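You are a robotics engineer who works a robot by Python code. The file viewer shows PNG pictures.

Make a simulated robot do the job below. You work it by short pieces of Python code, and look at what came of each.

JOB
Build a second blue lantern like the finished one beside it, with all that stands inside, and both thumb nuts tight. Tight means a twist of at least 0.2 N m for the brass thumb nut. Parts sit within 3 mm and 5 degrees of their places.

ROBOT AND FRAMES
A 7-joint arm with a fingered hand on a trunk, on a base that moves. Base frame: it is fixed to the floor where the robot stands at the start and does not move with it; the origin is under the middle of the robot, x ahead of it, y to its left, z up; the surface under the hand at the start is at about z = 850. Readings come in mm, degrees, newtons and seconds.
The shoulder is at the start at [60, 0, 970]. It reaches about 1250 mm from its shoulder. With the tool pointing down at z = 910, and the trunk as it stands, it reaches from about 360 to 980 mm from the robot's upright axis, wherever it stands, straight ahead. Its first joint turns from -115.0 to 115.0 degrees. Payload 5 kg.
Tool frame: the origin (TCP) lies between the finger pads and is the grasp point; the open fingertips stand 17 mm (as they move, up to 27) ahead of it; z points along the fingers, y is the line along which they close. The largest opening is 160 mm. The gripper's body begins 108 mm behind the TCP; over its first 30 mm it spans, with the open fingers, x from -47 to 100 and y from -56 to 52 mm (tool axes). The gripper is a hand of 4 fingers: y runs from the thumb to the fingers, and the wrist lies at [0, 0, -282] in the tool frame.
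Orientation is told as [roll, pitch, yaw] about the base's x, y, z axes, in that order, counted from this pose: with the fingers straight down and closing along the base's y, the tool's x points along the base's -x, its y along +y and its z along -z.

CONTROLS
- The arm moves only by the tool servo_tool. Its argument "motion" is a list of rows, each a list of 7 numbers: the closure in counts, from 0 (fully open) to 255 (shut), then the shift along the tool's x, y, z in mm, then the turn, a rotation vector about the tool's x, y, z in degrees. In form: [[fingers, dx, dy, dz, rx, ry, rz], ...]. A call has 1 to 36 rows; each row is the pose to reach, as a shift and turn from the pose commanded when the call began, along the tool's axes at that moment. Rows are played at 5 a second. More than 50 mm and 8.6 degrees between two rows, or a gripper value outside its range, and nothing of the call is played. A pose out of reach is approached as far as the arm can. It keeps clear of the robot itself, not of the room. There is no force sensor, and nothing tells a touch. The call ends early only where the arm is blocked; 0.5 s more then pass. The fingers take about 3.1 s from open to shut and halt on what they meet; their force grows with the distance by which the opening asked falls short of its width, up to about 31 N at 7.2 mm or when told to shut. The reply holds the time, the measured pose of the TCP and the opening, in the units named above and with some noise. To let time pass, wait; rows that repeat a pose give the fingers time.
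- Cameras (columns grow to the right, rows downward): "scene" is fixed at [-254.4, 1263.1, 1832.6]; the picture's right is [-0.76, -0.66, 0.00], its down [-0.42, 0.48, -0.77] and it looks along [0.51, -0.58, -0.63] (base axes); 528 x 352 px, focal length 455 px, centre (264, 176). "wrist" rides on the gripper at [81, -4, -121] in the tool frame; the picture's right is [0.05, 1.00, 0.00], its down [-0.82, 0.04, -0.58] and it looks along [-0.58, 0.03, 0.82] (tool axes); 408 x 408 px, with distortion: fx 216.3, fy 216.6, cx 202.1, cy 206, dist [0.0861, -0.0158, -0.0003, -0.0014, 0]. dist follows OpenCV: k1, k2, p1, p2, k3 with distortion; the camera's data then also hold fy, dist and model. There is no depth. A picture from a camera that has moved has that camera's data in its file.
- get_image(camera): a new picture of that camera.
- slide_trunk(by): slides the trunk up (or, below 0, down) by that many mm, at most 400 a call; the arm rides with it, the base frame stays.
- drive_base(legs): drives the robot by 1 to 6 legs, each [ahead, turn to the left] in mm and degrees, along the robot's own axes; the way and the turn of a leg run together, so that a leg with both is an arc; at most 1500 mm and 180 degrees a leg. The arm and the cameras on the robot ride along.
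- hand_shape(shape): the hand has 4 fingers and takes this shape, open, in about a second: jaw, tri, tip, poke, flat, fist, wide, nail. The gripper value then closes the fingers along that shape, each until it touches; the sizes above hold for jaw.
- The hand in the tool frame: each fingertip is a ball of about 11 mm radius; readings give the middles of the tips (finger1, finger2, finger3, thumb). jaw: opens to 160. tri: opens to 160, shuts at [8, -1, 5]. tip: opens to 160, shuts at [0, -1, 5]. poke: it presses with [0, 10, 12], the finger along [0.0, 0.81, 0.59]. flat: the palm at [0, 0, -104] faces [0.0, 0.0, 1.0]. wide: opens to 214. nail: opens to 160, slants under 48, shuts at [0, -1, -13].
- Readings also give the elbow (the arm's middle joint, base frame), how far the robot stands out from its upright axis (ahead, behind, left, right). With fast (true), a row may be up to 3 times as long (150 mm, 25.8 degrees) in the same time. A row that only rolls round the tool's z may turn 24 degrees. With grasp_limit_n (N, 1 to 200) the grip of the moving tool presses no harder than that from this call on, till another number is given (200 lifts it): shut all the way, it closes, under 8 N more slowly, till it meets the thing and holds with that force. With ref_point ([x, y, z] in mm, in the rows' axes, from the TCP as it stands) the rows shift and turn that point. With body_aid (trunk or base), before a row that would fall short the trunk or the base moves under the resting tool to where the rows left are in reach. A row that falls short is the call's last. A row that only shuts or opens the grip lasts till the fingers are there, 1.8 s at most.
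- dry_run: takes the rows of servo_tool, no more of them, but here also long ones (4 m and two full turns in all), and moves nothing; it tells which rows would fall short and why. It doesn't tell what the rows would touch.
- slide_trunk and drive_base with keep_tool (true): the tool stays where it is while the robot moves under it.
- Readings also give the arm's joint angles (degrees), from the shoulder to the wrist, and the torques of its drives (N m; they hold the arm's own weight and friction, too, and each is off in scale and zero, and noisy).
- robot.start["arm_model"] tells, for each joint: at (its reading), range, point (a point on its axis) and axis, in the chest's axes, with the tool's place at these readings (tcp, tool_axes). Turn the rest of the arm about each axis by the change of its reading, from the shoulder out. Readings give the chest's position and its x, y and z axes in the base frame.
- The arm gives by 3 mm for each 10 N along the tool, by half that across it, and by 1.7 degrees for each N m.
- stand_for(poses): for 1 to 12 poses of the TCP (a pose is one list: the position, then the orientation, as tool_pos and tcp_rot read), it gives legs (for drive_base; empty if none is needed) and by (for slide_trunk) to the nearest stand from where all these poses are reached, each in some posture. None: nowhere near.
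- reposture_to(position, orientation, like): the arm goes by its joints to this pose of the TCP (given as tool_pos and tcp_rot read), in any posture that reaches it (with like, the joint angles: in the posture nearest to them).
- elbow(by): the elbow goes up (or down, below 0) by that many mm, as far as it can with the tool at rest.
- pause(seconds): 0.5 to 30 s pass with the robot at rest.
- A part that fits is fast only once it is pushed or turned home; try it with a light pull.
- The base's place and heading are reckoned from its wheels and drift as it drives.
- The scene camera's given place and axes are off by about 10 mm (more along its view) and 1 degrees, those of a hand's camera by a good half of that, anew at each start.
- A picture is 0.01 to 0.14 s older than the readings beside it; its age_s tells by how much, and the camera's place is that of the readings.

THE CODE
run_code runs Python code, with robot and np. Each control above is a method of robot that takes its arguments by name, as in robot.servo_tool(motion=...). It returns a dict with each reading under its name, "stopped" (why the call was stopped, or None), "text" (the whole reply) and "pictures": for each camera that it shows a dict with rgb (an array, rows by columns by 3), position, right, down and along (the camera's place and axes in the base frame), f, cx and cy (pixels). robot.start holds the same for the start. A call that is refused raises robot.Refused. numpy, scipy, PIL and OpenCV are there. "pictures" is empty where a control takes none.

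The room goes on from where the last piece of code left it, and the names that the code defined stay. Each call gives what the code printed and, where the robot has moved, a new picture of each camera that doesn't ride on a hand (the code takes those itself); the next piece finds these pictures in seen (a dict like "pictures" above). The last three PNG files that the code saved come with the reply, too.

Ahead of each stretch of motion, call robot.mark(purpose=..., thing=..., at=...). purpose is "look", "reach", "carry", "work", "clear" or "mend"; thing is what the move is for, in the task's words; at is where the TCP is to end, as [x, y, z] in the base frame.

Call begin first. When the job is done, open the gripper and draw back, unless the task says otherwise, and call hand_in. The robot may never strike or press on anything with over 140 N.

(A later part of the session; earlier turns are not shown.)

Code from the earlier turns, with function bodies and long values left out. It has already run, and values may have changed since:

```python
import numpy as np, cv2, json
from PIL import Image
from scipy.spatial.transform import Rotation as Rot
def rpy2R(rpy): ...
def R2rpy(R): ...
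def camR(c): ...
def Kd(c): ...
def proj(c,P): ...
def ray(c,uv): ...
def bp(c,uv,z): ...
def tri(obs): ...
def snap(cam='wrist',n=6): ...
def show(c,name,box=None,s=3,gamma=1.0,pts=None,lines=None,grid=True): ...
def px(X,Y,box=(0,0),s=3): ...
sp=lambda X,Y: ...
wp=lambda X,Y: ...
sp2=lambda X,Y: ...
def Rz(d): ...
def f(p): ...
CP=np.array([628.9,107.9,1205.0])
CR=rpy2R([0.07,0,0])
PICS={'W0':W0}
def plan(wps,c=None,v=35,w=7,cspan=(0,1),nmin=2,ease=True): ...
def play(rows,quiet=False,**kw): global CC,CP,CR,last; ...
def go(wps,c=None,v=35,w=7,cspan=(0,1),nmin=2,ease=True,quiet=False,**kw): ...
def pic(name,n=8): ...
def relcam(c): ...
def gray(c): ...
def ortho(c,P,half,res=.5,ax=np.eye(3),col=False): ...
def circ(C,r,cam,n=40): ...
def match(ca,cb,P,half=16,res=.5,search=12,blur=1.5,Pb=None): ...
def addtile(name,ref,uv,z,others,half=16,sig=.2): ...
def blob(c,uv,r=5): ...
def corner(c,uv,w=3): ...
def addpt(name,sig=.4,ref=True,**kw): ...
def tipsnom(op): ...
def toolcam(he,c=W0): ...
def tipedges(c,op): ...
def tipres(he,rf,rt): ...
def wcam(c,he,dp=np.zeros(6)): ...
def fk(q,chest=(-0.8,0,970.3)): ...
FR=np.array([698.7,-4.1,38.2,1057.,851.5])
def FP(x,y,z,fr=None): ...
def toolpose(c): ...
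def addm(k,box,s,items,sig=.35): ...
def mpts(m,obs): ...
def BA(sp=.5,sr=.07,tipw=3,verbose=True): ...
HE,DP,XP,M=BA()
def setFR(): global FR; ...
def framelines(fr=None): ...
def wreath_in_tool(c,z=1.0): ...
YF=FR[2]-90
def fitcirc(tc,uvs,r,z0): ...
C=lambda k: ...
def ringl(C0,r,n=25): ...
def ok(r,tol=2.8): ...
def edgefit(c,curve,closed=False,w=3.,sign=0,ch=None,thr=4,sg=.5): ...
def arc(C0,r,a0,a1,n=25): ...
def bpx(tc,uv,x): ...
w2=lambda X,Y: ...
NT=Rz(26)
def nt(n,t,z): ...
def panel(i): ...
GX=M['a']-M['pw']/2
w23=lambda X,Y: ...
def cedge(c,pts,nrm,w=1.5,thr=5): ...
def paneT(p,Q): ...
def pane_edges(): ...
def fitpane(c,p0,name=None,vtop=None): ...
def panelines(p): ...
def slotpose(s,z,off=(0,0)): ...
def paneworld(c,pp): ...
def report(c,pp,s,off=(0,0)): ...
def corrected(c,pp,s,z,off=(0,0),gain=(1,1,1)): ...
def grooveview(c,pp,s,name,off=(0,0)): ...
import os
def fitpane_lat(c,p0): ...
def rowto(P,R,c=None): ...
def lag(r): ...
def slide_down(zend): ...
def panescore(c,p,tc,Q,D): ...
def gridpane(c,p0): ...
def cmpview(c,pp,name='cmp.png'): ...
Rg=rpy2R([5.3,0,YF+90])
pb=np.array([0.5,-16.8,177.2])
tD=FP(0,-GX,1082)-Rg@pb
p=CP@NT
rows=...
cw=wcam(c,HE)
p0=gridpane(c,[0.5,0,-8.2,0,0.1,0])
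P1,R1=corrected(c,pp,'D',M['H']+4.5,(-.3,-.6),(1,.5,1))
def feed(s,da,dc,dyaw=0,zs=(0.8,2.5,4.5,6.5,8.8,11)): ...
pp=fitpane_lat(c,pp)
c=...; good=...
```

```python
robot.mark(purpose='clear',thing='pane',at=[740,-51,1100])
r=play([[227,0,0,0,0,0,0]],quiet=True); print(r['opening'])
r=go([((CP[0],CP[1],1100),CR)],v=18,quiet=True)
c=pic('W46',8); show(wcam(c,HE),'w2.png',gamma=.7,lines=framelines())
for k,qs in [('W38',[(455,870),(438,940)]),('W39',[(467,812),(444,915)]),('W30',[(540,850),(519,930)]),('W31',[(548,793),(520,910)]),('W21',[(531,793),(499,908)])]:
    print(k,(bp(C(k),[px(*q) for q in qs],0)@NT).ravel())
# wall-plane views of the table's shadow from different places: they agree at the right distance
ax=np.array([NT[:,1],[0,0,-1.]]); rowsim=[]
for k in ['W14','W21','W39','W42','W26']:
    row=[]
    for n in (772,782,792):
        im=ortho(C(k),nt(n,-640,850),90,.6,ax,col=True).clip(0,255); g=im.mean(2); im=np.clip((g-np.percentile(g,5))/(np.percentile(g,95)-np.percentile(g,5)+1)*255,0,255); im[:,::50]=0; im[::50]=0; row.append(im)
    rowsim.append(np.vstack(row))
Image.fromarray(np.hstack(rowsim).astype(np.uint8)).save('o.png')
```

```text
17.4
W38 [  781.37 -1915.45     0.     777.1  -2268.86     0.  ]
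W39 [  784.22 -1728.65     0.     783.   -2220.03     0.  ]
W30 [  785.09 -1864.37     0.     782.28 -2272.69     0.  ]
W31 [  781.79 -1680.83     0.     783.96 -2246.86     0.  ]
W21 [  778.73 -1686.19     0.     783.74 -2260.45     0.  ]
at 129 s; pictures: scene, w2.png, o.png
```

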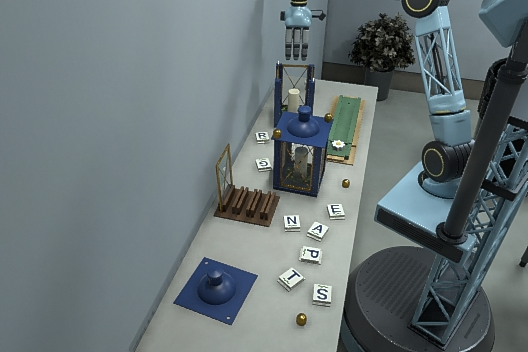

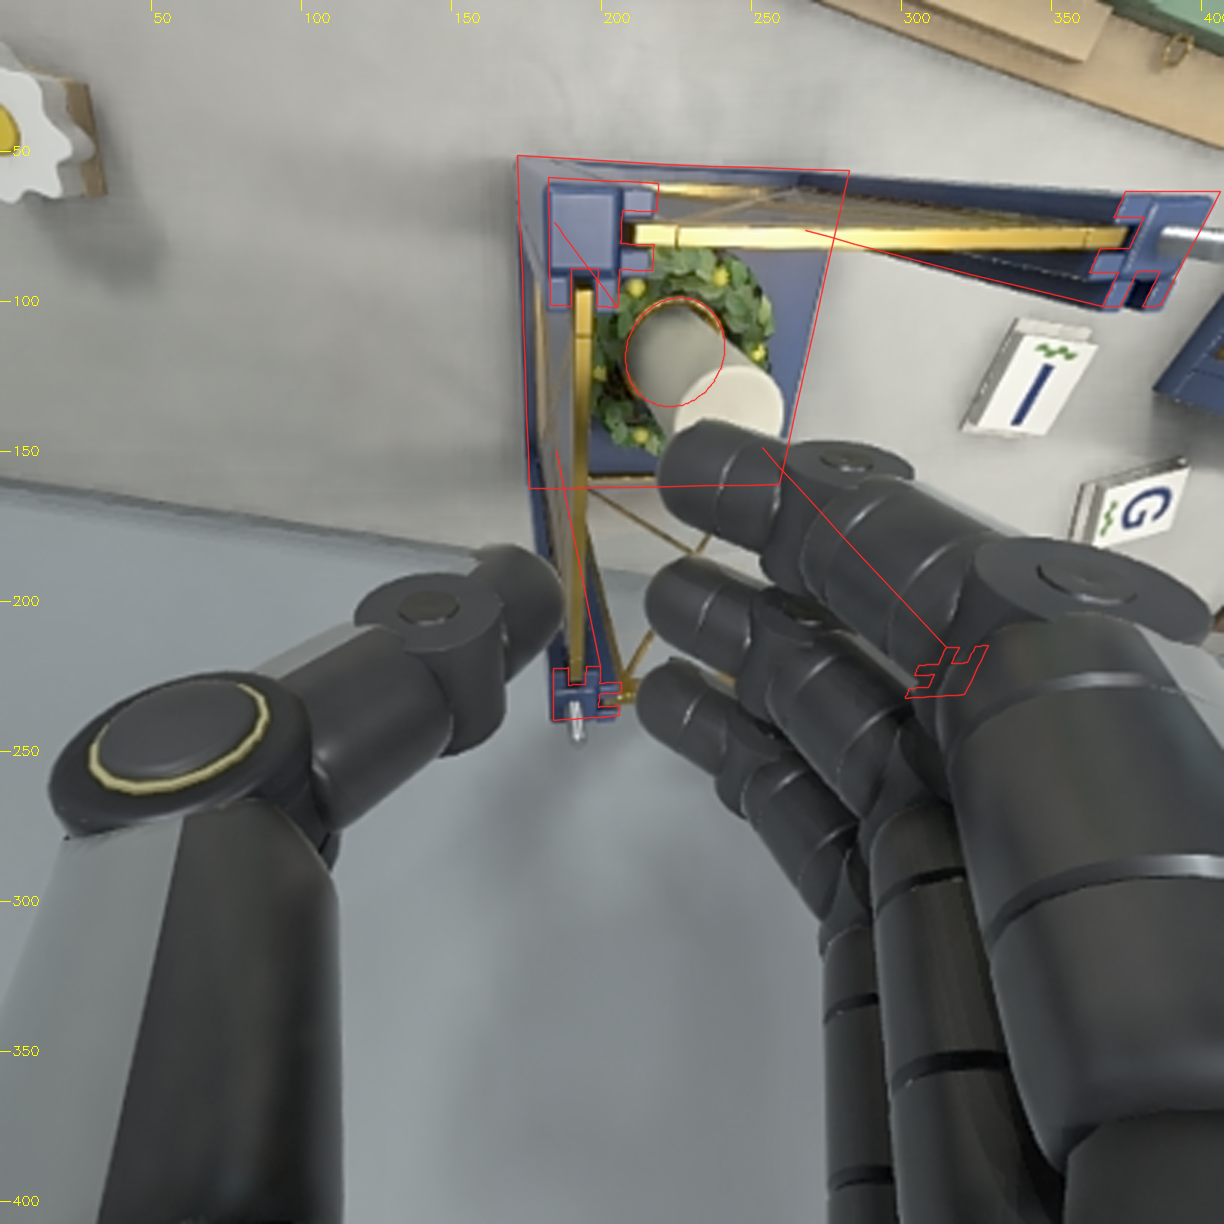

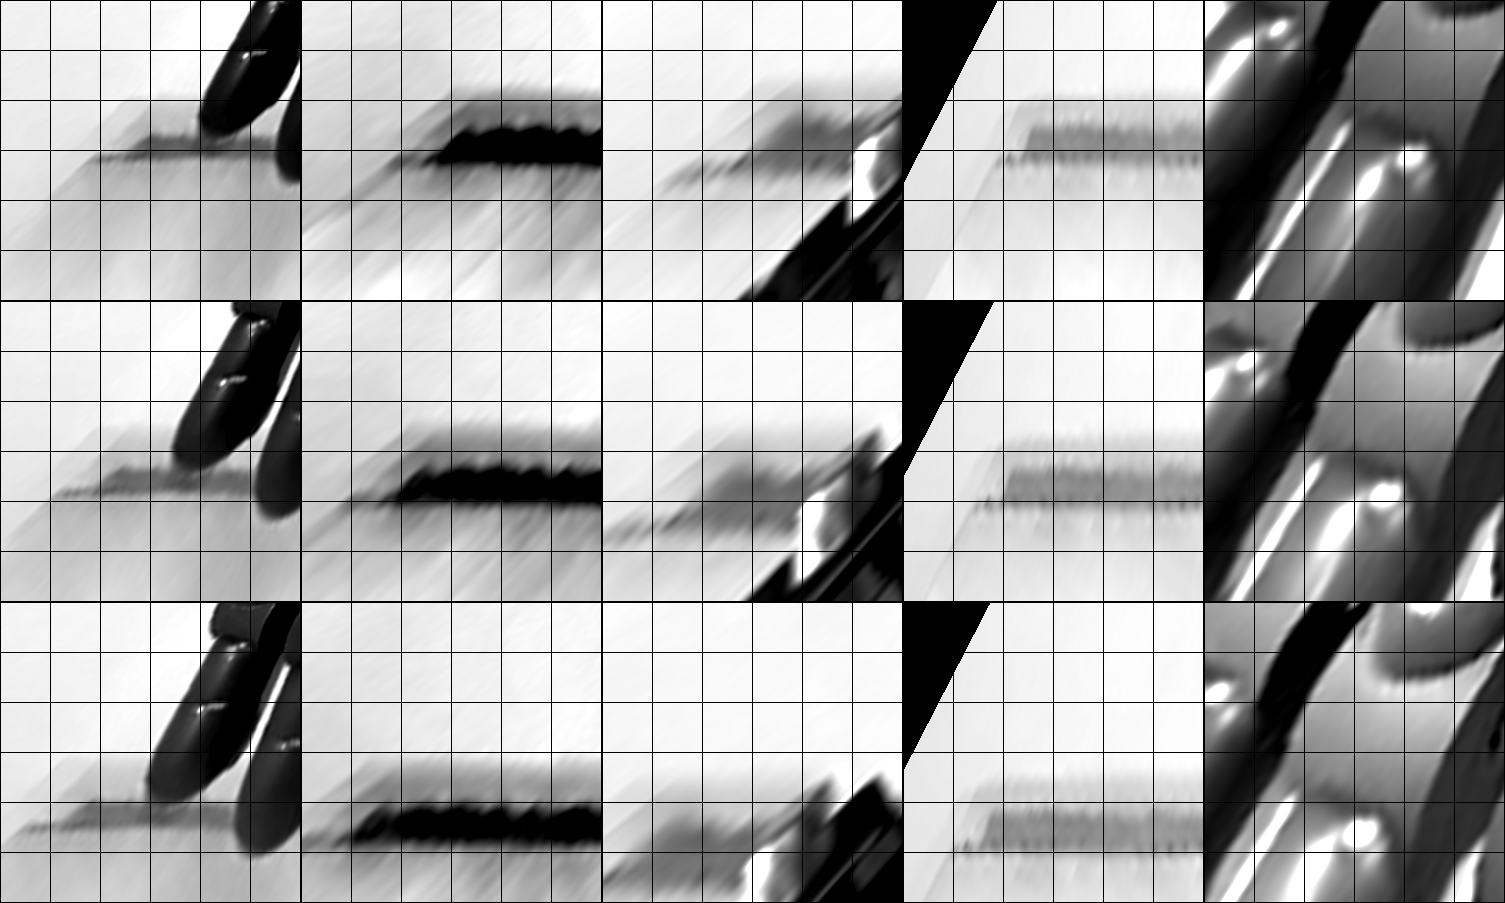

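```python
robot.mark(purpose='reach',thing='pane',at=nt(719,246.8,1038).tolist())
rows=plan([(nt(645,-270,1125),(7.5,0,22)),(nt(675,60,1125),(9,0,-42)),(nt(712,215,1100),(9.3,0,-63)),(nt(722,246,1064),(9.3,0,-64))],c=233,v=38,w=7)
r=play(rows)
c=pic('W47',8); cw=wcam(c,HE); print(cw['TP']@NT)
show(cw,'w.png',(120,50,330,290),5,gamma=.8,lines=[panel(4)])
```

```text
t 133.9 cmd [ 541.09  537.61 1064.  ] [  9.3   0.  -64. ] 233.0 | meas [541.0, 539.4, 1064.7] [9.2, -0.1, -63.9] open 13.8  
  tips [[29.5, 17.3, 5.6], [0.3, 16.8, 6.1], [-30.3, 17.0, 5.6], [-0.4, -19.4, 4.0]] 
  q [-26.7, 24.2, 32.3, 83.1, -18.5, 68.8, 35.4] tau [-1.46, -30.26, 4.98, -17.94, -0.39, -0.4, 0.21]
[ 722.3   246.9  1064.19]
at 134 s; pictures: scene, w.png
```

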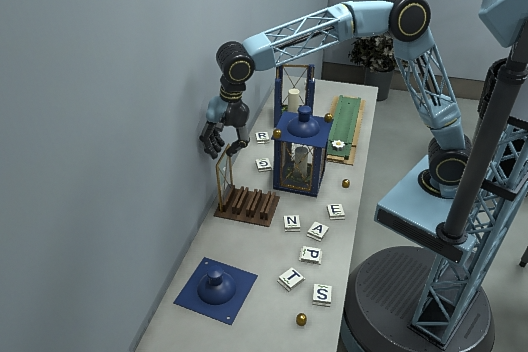

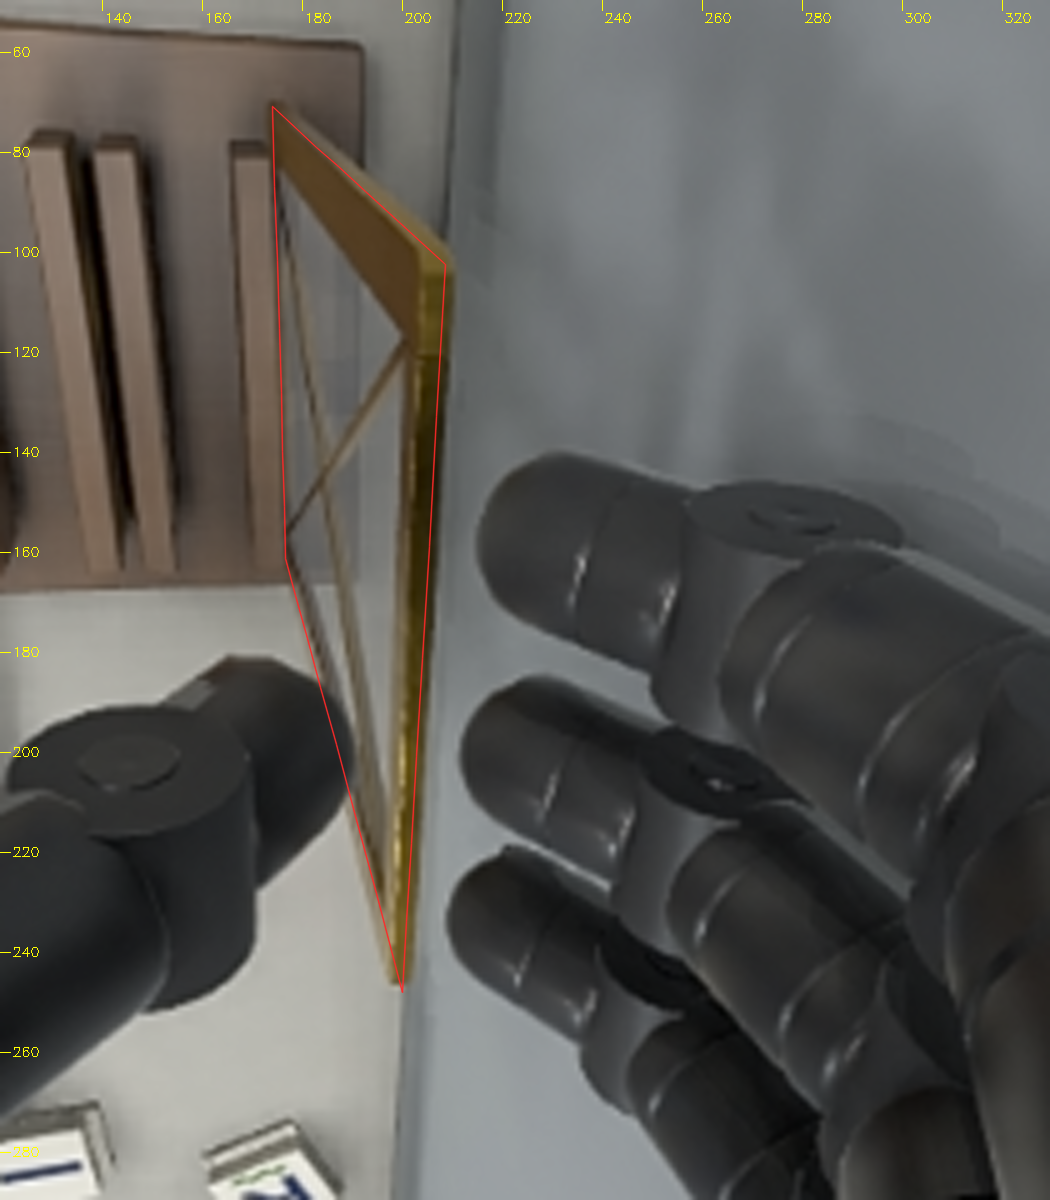

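```python
rows=[rowto(nt(n,t,z),rpy2R([ro,0,-64]),c) for n,t,z,c,ro in [(722.3,246.3,1060,233,9.3),(722.3,246.7,1053,233,9.3),(721.5,247,1047,233,9),(720.2,247,1042,239,8.6),(719.3,247,1039,239,8.2),(719,247,1038,239,8)]]
r=play(rows)
assert ok(r,3.5)
r=play([[255,0,0,0,0,0,0]],grasp_limit_n=24)
c=pic('W48',6); cw=wcam(c,HE); print(cw['TP']@NT); pp=fitpane(c,[0.5,0,-8.2,7.4,0,-0.2])
show(cw,'w.png',(120,50,330,290),5,gamma=.8,lines=[x@cw['TR'].T+cw['TP'] for x in panelines(pp)])
```

```text
t 135.6 cmd [ 537.96  537.19 1038.  ] [  8.   0. -64.] 239 | meas [538.3, 536.6, 1037.6] [8.2, 0.3, -64.0] open 9.9  
  tips [[29.8, 16.0, 6.2], [0.2, 15.7, 6.6], [-30.5, 14.8, 6.6], [0.7, -19.0, 3.9]] 
  q [-26.6, 25.0, 32.0, 85.2, -18.3, 66.8, 35.6] tau [-2.71, -30.77, 6.17, -17.22, -0.05, -0.12, 0.15]
t 137.8 cmd [ 537.96  537.19 1038.  ] [  8.   0. -64.] 255 | meas [538.0, 536.9, 1037.1] [8.2, 0.3, -64.0] open 0.8  
  tips [[30.4, 10.3, 5.7], [0.6, 8.8, 5.4], [-30.1, 8.8, 5.5], [0.1, -12.2, 2.2]] 
  q [-26.6, 25.0, 32.0, 85.3, -18.3, 66.7, 35.7] tau [-2.38, -31.61, 7.33, -17.8, -0.22, -0.29, 0.18]
[ 718.86  246.53 1037.54]
pane [ 2.6   0.33 -9.67  7.28 -0.64 -0.53] n 57 / 67 rms px 0.39 bottom near/far [[ 58.42 -23.8  175.43]
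 [-57.56 -22.65 174.21]]
at 138 s; pictures: scene, w.png
```

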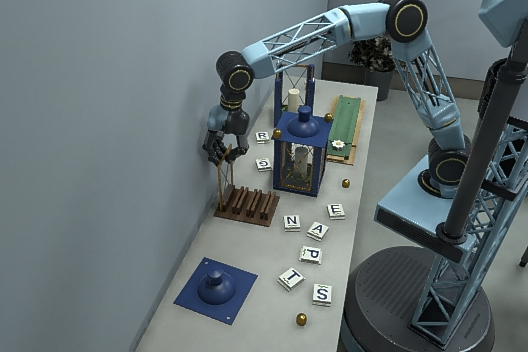

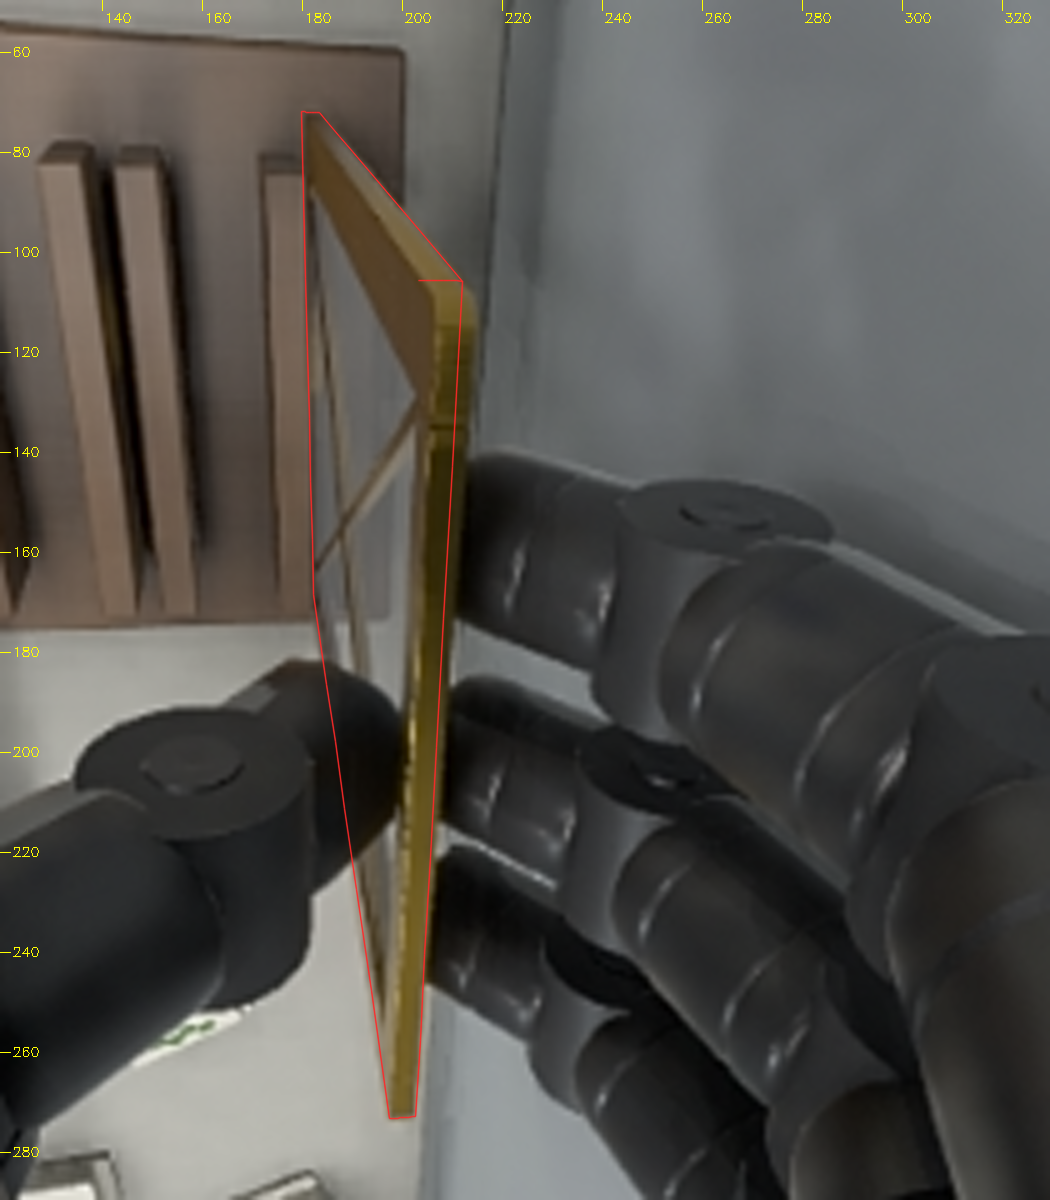

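```python
pp=fitpane(PICS['W48'],[1.2,1.2,-9,7.6,-0.2,0.5])
Rg=rpy2R([8.2,0,YF+90+.4]); pb=np.array([0.8,-25.2,175.3])
tC=FP(0,GX,1082)-Rg@pb; print(tC,tC@NT)
robot.mark(purpose='carry',thing='pane',at=FP(0,GX,1044).tolist())
p=CP@NT
rows=plan([(nt(p[0],p[1],1085),CR),(nt(700,240,1190),CR),(nt(668,175,1280),(8,0,-48)),(nt(640,-40,1290),(8,0,2)),(tC+[-6,22,14],(8.2,0,YF+86)),(tC,Rg)],v=32,w=6.5)
print(len(rows),robot.dry_run(motion=rows)['text'][:200])
r=play(rows)
c=pic('W49',10); cw=wcam(c,HE); print(cw['TP'])
def gridpane(c,p0,rr=(5,11.5)):
    cedge(c,np.array([[50.,50]]),np.array([[1.,0]])); tc=toolcam(HE,c); E=pane_edges()[:-4]; Q=np.array([e[0] for e in E]); D=np.array([e[1]/np.linalg.norm(e[1]) for e in E]); res=[]
    for y in np.arange(-.6,2.2,.3):
        for yaw in np.arange(-2.1,2.8,.3):
            for rx in np.arange(*rr,.15):
                p=[p0[0],y,p0[2],rx,p0[4],yaw]; res.append((panescore(c,p,tc,Q,D),p))
    res.sort(key=lambda x:-x[0]); print([(round(float(s),2),np.round(p,1)[[1,3,5]].tolist()) for s,p in res[:4]]); return np.array(res[0][1])
p0=gridpane(c,pp); pp=fitpane_lat(c,p0); report(c,pp,'C'); grooveview(c,pp,'C','g.png')
def cmpview(c,pp,name='cmp.png'):
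    ims=[]
    for box in [(172,62,218,122),(172,122,218,182)]:
        for L in (None,panelines(pp)):
            show(toolcam(HE,c),'t.png',box,9,.7,lines=L); ims.append(np.array(Image.open('t.png')))
    show(toolcam(HE,c),'t.png',(188,222,212,282),9,.7,lines=L); ims.append(np.array(Image.open('t.png')))
    os.remove('t.png'); Image.fromarray(np.hstack(ims)).save(name)
cmpview(c,pp)
```

```text
pane [ 1.    1.18 -8.82  7.57 -0.2   0.1 ] n 61 / 67 rms px 0.40 bottom near/far [[ 58.36 -23.25 175.77]
 [-57.64 -23.43 175.34]]
[ 658.86   52.75 1259.1 ] [ 615.31 -241.41 1259.1 ]
25 every row is in reach
fingertips at the last pose, as now bent (base frame): [[629.0, 43.0, 1255.0], [653.0, 61.0, 1254.0], [677.0, 79.0, 1254.0], [667.0, 44.0, 1254.0]]
t 143.2 cmd [ 658.86   52.75 1259.1 ] [ 8.2   0.   38.24] 255.0 | meas [659.0, 51.6, 1261.6] [8.1, -0.2, 38.4] open 1.4  
  tips [[30.0, 8.7, 5.9], [0.6, 8.8, 5.4], [-30.1, 8.8, 5.5], [0.1, -12.2, 2.2]] 
  q [24.1, 17.5, 37.0, 68.1, -3.2, 101.4, -117.0] tau [-2.85, -25.95, 5.5, -17.35, 0.27, 0.43, 0.22]
[ 659.03   51.47 1260.44]
[(5.8, [1.2, 7.9, 0.0]), (5.78, [1.2, 7.9, -0.3]), (5.76, [1.2, 8.0, 0.0]), (5.76, [0.9, 7.7, 0.0])]
pane [ 1.    1.1  -8.82  7.76 -0.2  -0.08] n 54 rms px 0.46 [ 58.32 -24.11 175.68 -57.68 -23.92 175.27]
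bottom err (along,across,down) [ -0.21  -0.31 -28.67] rot err [-0.31 -0.33 -0.64] across near/far -0.95 0.33
at 143 s; pictures: scene, g.png, cmp.png
```

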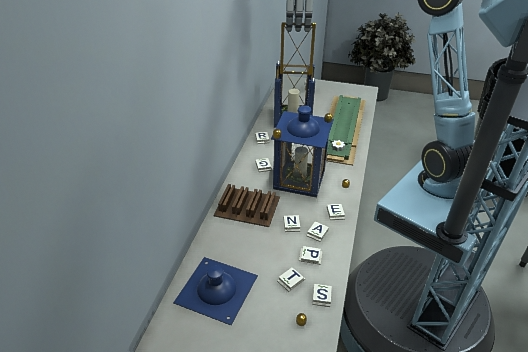

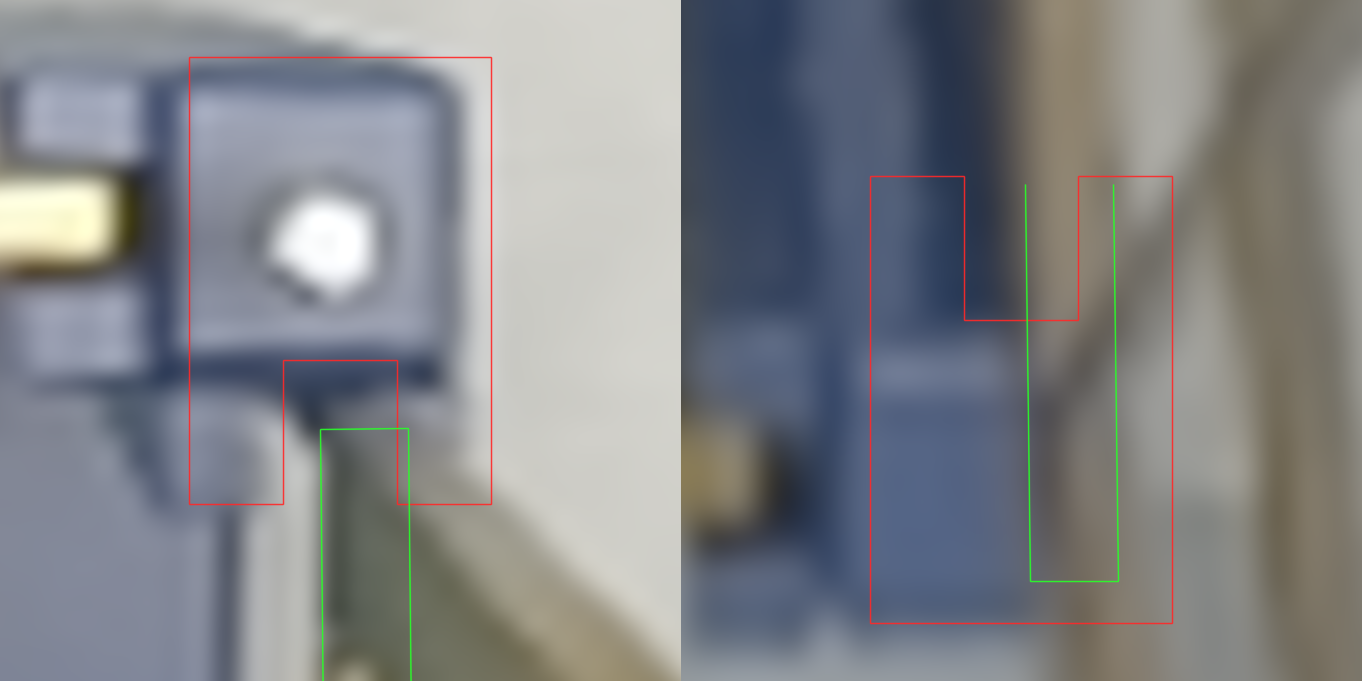

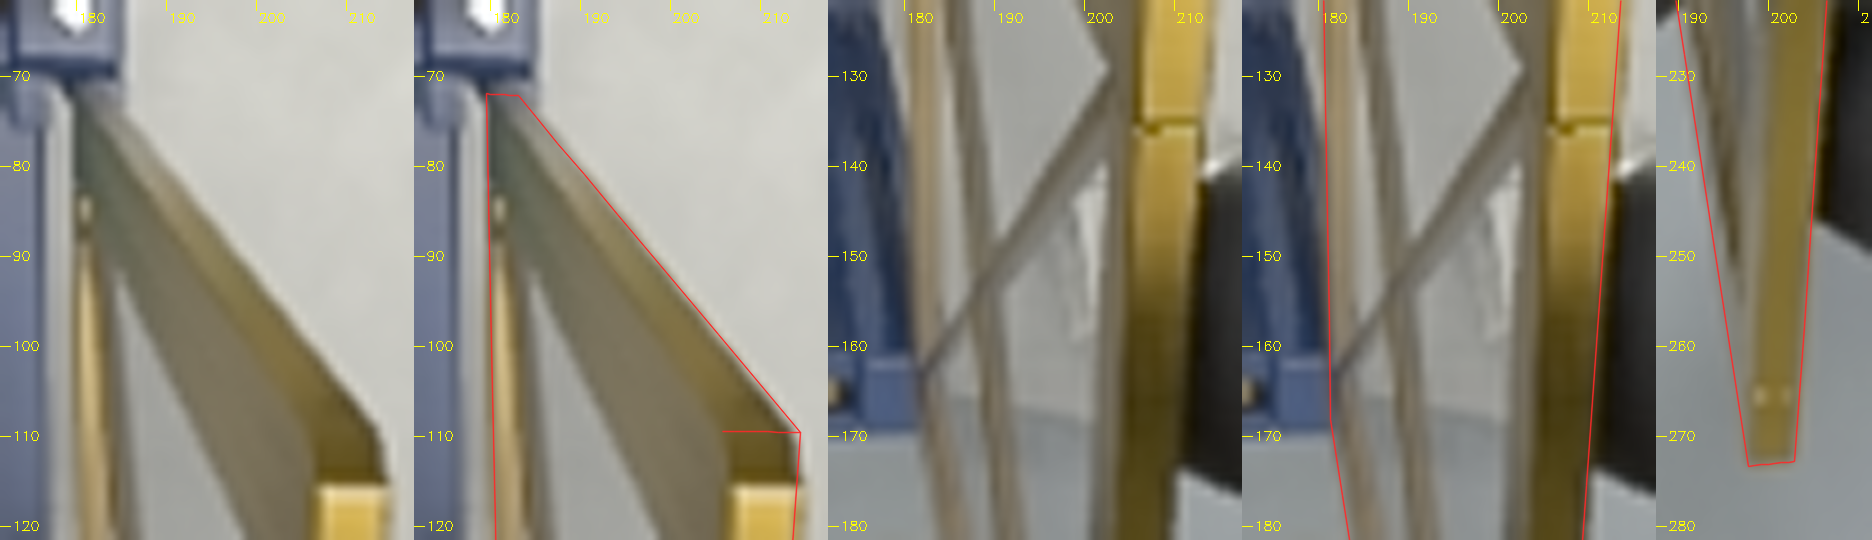

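```python
P1,R1=corrected(c,pp,'C',M['H']+4.5,(-.6,-1.3),(.5,.5,1)); print(P1-CP,R2rpy(R1))
r=go([(P1+[0,0,11],R1),(P1,R1)],v=6,w=1.2)
c=pic('W50',10); pp=fitpane_lat(c,pp); report(c,pp,'C'); grooveview(c,pp,'C','g.png'); cmpview(c,pp)
```

```text
[  1.03   0.15 -24.16] [ 8.04  0.17 37.6 ]
t 144.9 cmd [ 659.89   52.9  1234.94] [ 8.05  0.17 37.6 ] 255.0 | meas [659.9, 52.9, 1234.1] [8.1, -0.2, 37.8] open 1.4  
  tips [[30.1, 8.8, 4.6], [0.6, 8.8, 5.4], [-30.1, 8.8, 5.5], [0.1, -12.2, 2.2]] 
  q [24.7, 16.9, 36.7, 72.1, -2.8, 97.8, -117.0] tau [-2.17, -24.51, 5.1, -17.9, 0.27, 0.38, 0.13]
pane [ 1.    1.15 -8.82  7.92 -0.2   0.01] n 50 rms px 0.38 [ 58.34 -24.48 175.61 -57.66 -24.46 175.2 ]
bottom err (along,across,down) [-1.35 -0.48 -2.66] rot err [-0.14 -0.31  0.05] across near/far -0.43 -0.53
at 145 s; pictures: scene, g.png, cmp.png
```

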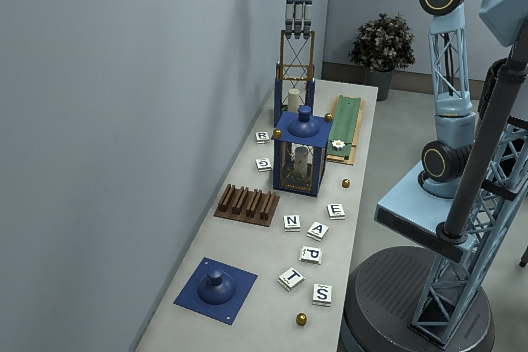

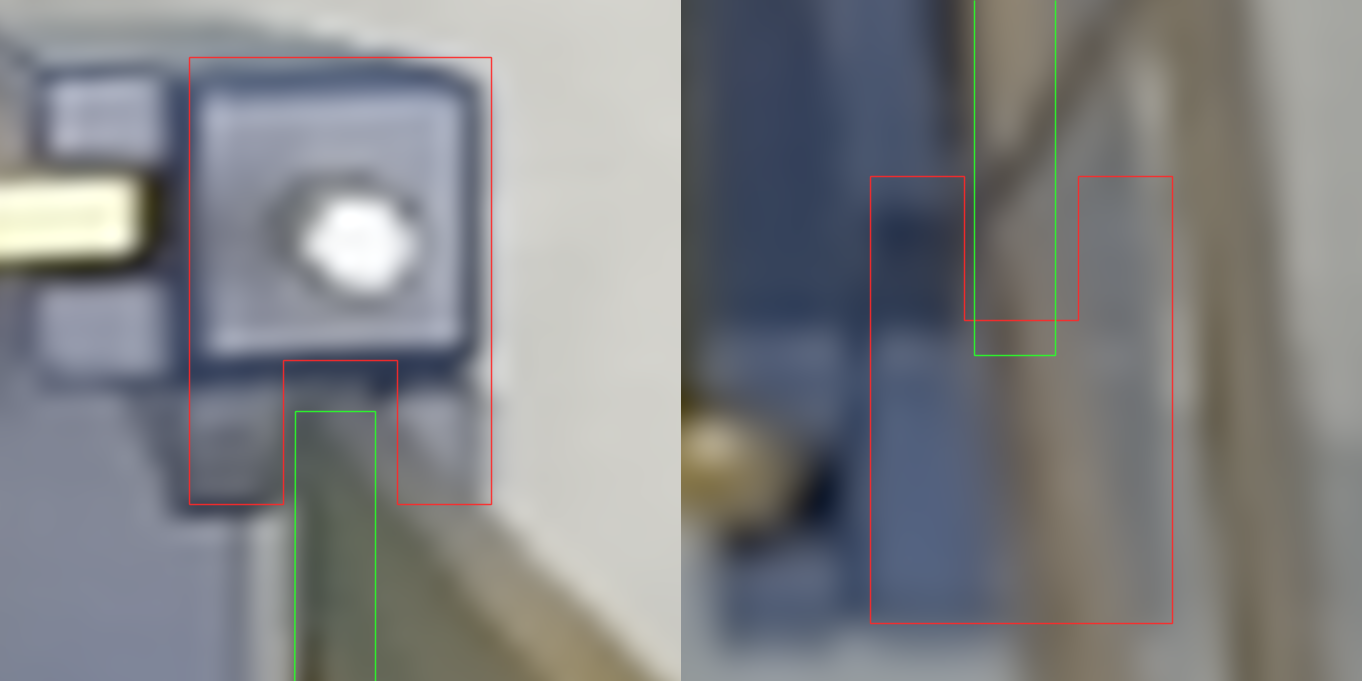

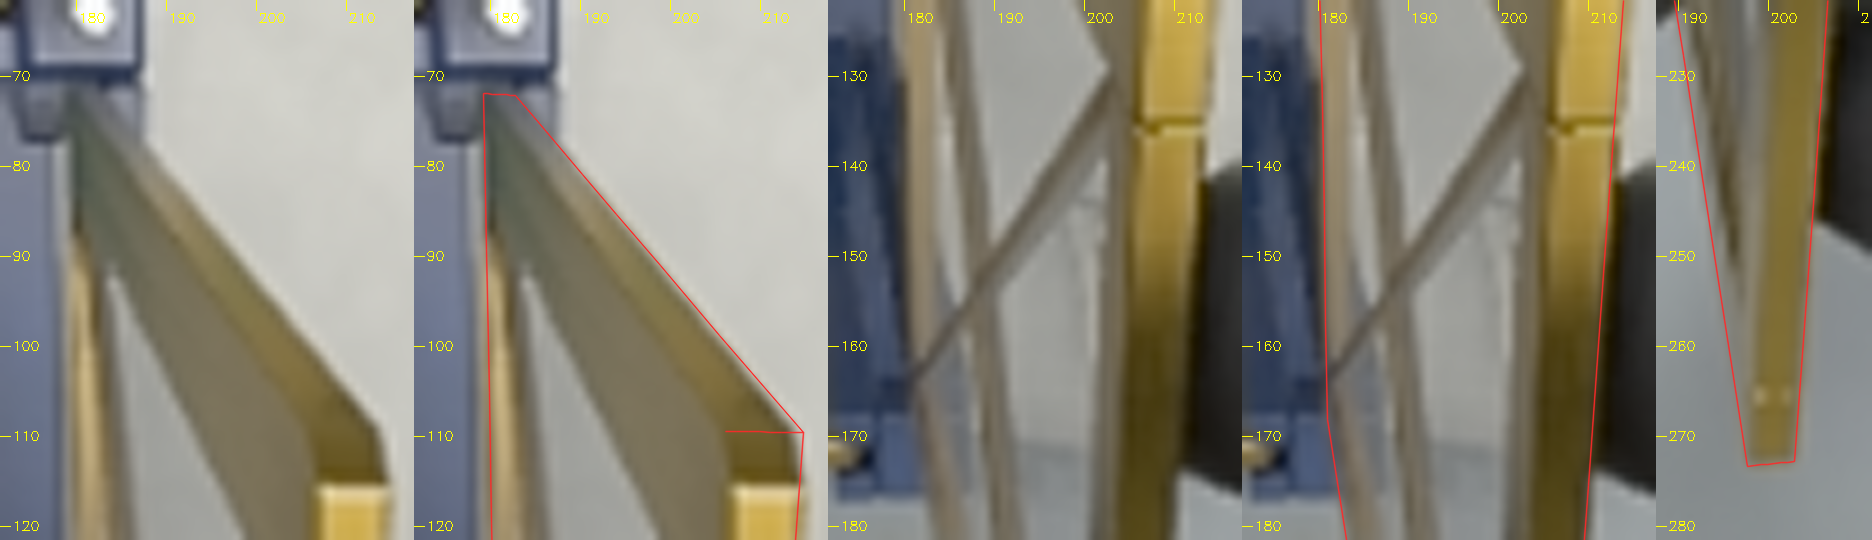

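```python
r,good=feed('C',.3,0,zs=(1,2.5,4.5,6.5,8.7))
c=pic('W51',8); p1=fitpane_lat(c,pp); e,rv=report(c,p1,'C'); grooveview(c,p1,'C','g.png')
if good and abs(p1[3]-pp[3])<.8:
    r,good=slide_down(867.3+177.1); print(good)
    c=pic('W52',8); show(wcam(c,HE),'w.png',gamma=.7,lines=framelines())
```

```text
t 146.4 cmd [ 659.65   52.72 1226.24] [ 8.05  0.17 37.6 ] 255.0 | meas [659.5, 52.9, 1226.6] [8.1, -0.2, 37.8] open 1.4  
  tips [[29.8, 8.7, 6.3], [0.6, 8.8, 5.4], [-30.1, 8.8, 5.5], [0.1, -12.2, 2.2]] 
  q [24.9, 16.8, 36.6, 73.3, -2.7, 96.7, -117.2] tau [-1.76, -25.67, 5.24, -17.75, 0.49, 0.29, 0.14]
lag change 1.2000000000000455 tau2 change -1.1600000000000001
pane [ 1.    1.12 -8.82  7.79 -0.2   0.05] n 54 rms px 0.40 [ 58.35 -24.07 175.67 -57.65 -24.13 175.25]
bottom err (along,across,down) [-1.14  0.18  5.46] rot err [-0.26 -0.28  0.03] across near/far 0.21 0.15
t 147.4 cmd [ 659.65   52.72 1204.24] [ 8.05  0.17 37.6 ] 255.0 | meas [658.9, 52.0, 1205.0] [8.1, -0.2, 37.8] open 1.4  
  tips [[29.8, 8.7, 6.3], [0.6, 8.8, 5.4], [-30.1, 8.8, 5.5], [0.1, -12.2, 2.2]] 
  q [25.3, 16.4, 36.5, 76.5, -2.4, 93.9, -117.6] tau [-2.38, -25.71, 4.67, -17.71, 0.41, 0.41, 0.28]
t 150.4 cmd [ 659.65   52.72 1053.4 ] [ 8.05  0.17 37.6 ] 255.0 | meas [660.0, 54.1, 1053.1] [8.1, -0.1, 37.8] open 1.4  
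  tips [[29.9, 8.8, 4.8], [0.6, 8.8, 5.4], [-30.1, 8.8, 5.5], [0.1, -12.2, 2.2]] 
  q [25.8, 18.1, 35.2, 93.4, -3.4, 75.7, -118.5] tau [-1.78, -26.45, 5.91, -17.4, 0.49, 0.38, 0.19]
t 151.3 cmd [ 659.65   52.72 1042.9 ] [ 8.05  0.17 37.6 ] 255.0 | meas [660.6, 52.7, 1044.5] [8.1, -0.2, 37.8] open 1.5  
  tips [[30.0, 10.1, 5.4], [0.5, 10.7, 6.3], [-30.1, 8.8, 5.5], [0.1, -12.2, 2.2]] 
  q [25.8, 18.3, 35.1, 94.3, -3.5, 74.6, -118.5] tau [-2.38, -25.01, 5.25, -16.31, 0.27, 0.23, 0.15]
True
at 151 s; pictures: scene, g.png, w.png
```

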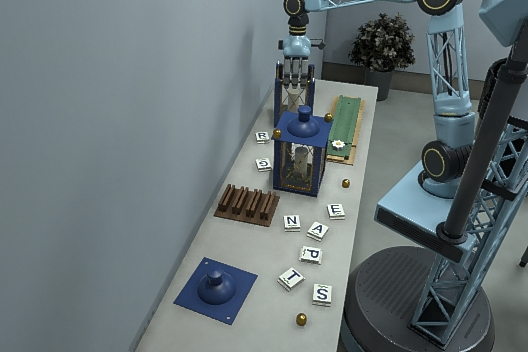

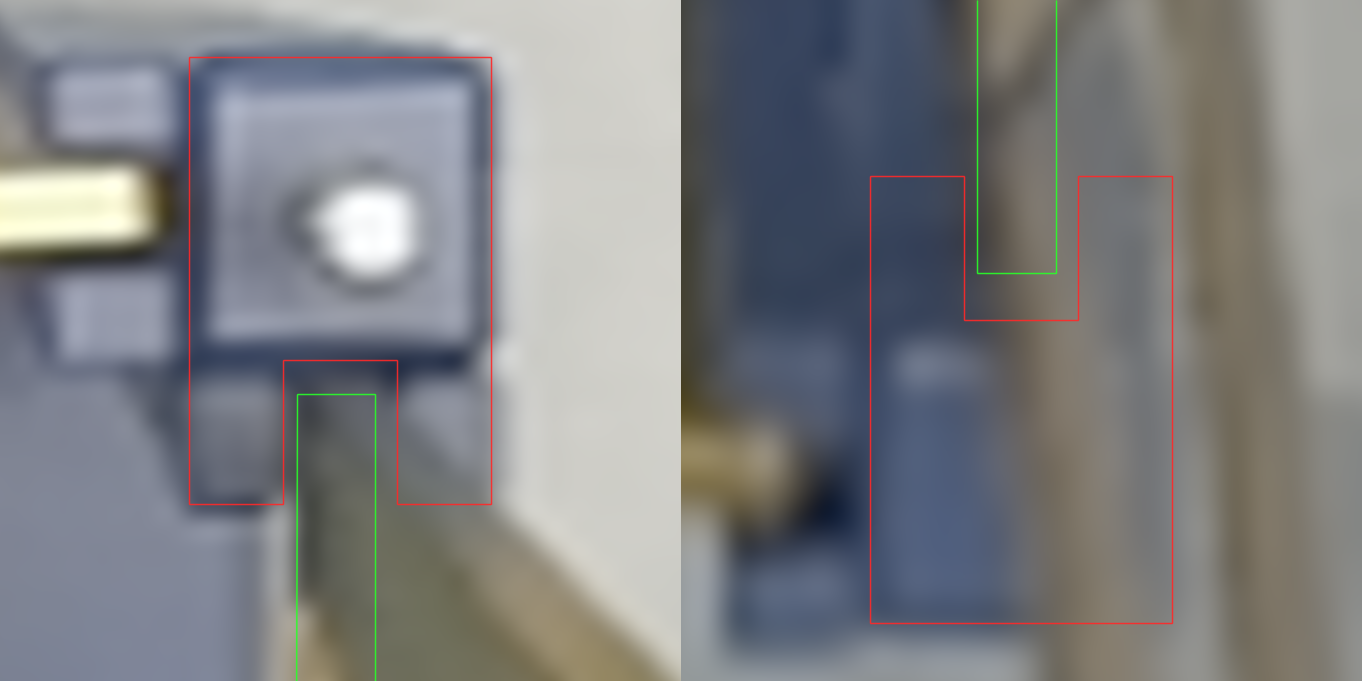

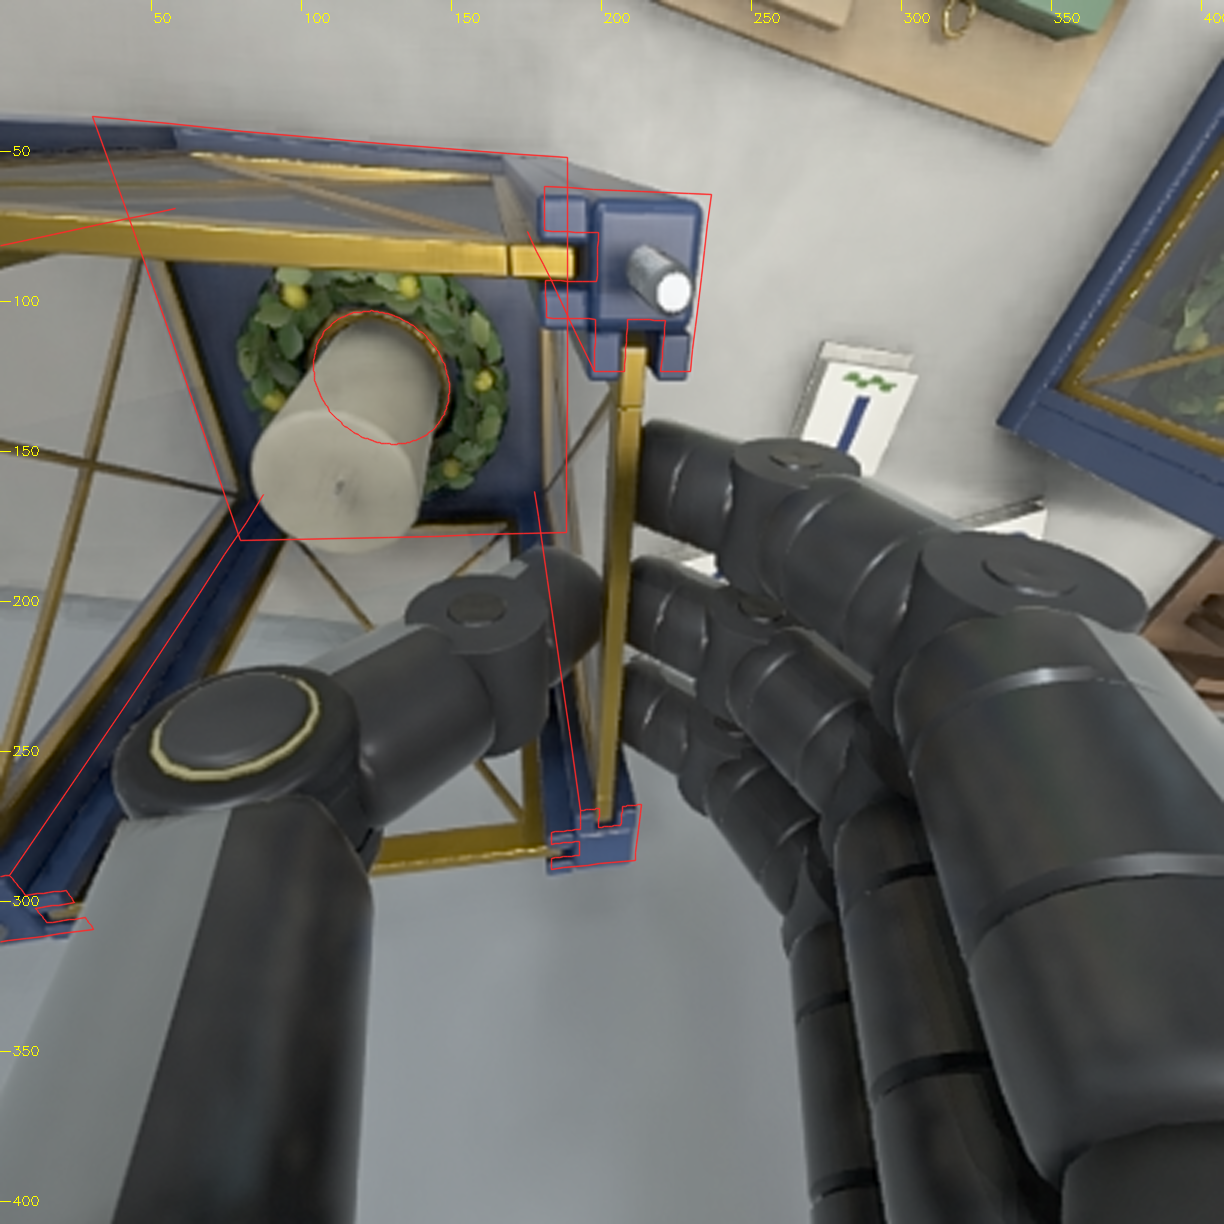

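```python
robot.mark(purpose='clear',thing='pane',at=[660,53,1105])
r=play([[222,0,0,0,0,0,0]],quiet=True); print(r['opening'])
r=go([((CP[0],CP[1],1105),CR)],v=18,quiet=True)
c=pic('W53',8); show(wcam(c,HE),'w2.png',gamma=.7,lines=framelines())
items=[('W9',-1,1),('W9',1,1),('W21',-1,1),('W21',1,1),('W26',-1,1),('W26',1,1),('W28',-1,1),('W30',-1,1),('W30',-1,-1),('W31',-1,1),('W31',-1,-1),('W35',1,1),('W35',-1,1),('W37',1,1),('W38',1,1),('W38',1,-1),('W39',1,1),('W39',1,-1),('W42',-1,-1),('W42',-1,1),('W44',-1,-1),('W45',-1,-1),('W45',1,-1),('W46',-1,-1),('W46',1,-1),('W49',-1,1),('W49',-1,-1),('W51',-1,1),('W52',-1,1),('W52',1,1),('W53',-1,1),('W53',1,1)]
ax=Rz(FR[2]).T; ims=[]
for k,sx,sy in items:
    im=ortho(wcam(PICS[k],HE),FP(sx*GX,sy*GX,M['H']),11,.1,ax,col=True); im=(255*(im.clip(0,255)/255)**.65).astype(np.uint8).copy()
    cv2.rectangle(im,(35,35),(185,185),(255,40,40),1); cv2.putText(im,'%s %d %d'%(k,sx,sy),(4,14),0,.45,(255,255,0),1); ims.append(im)
Image.fromarray(np.vstack([np.hstack(ims[i:i+8]) for i in range(0,32,8)])).save('o.png')
```

```text
20.5
at 155 s; pictures: scene, w2.png, o.png
```

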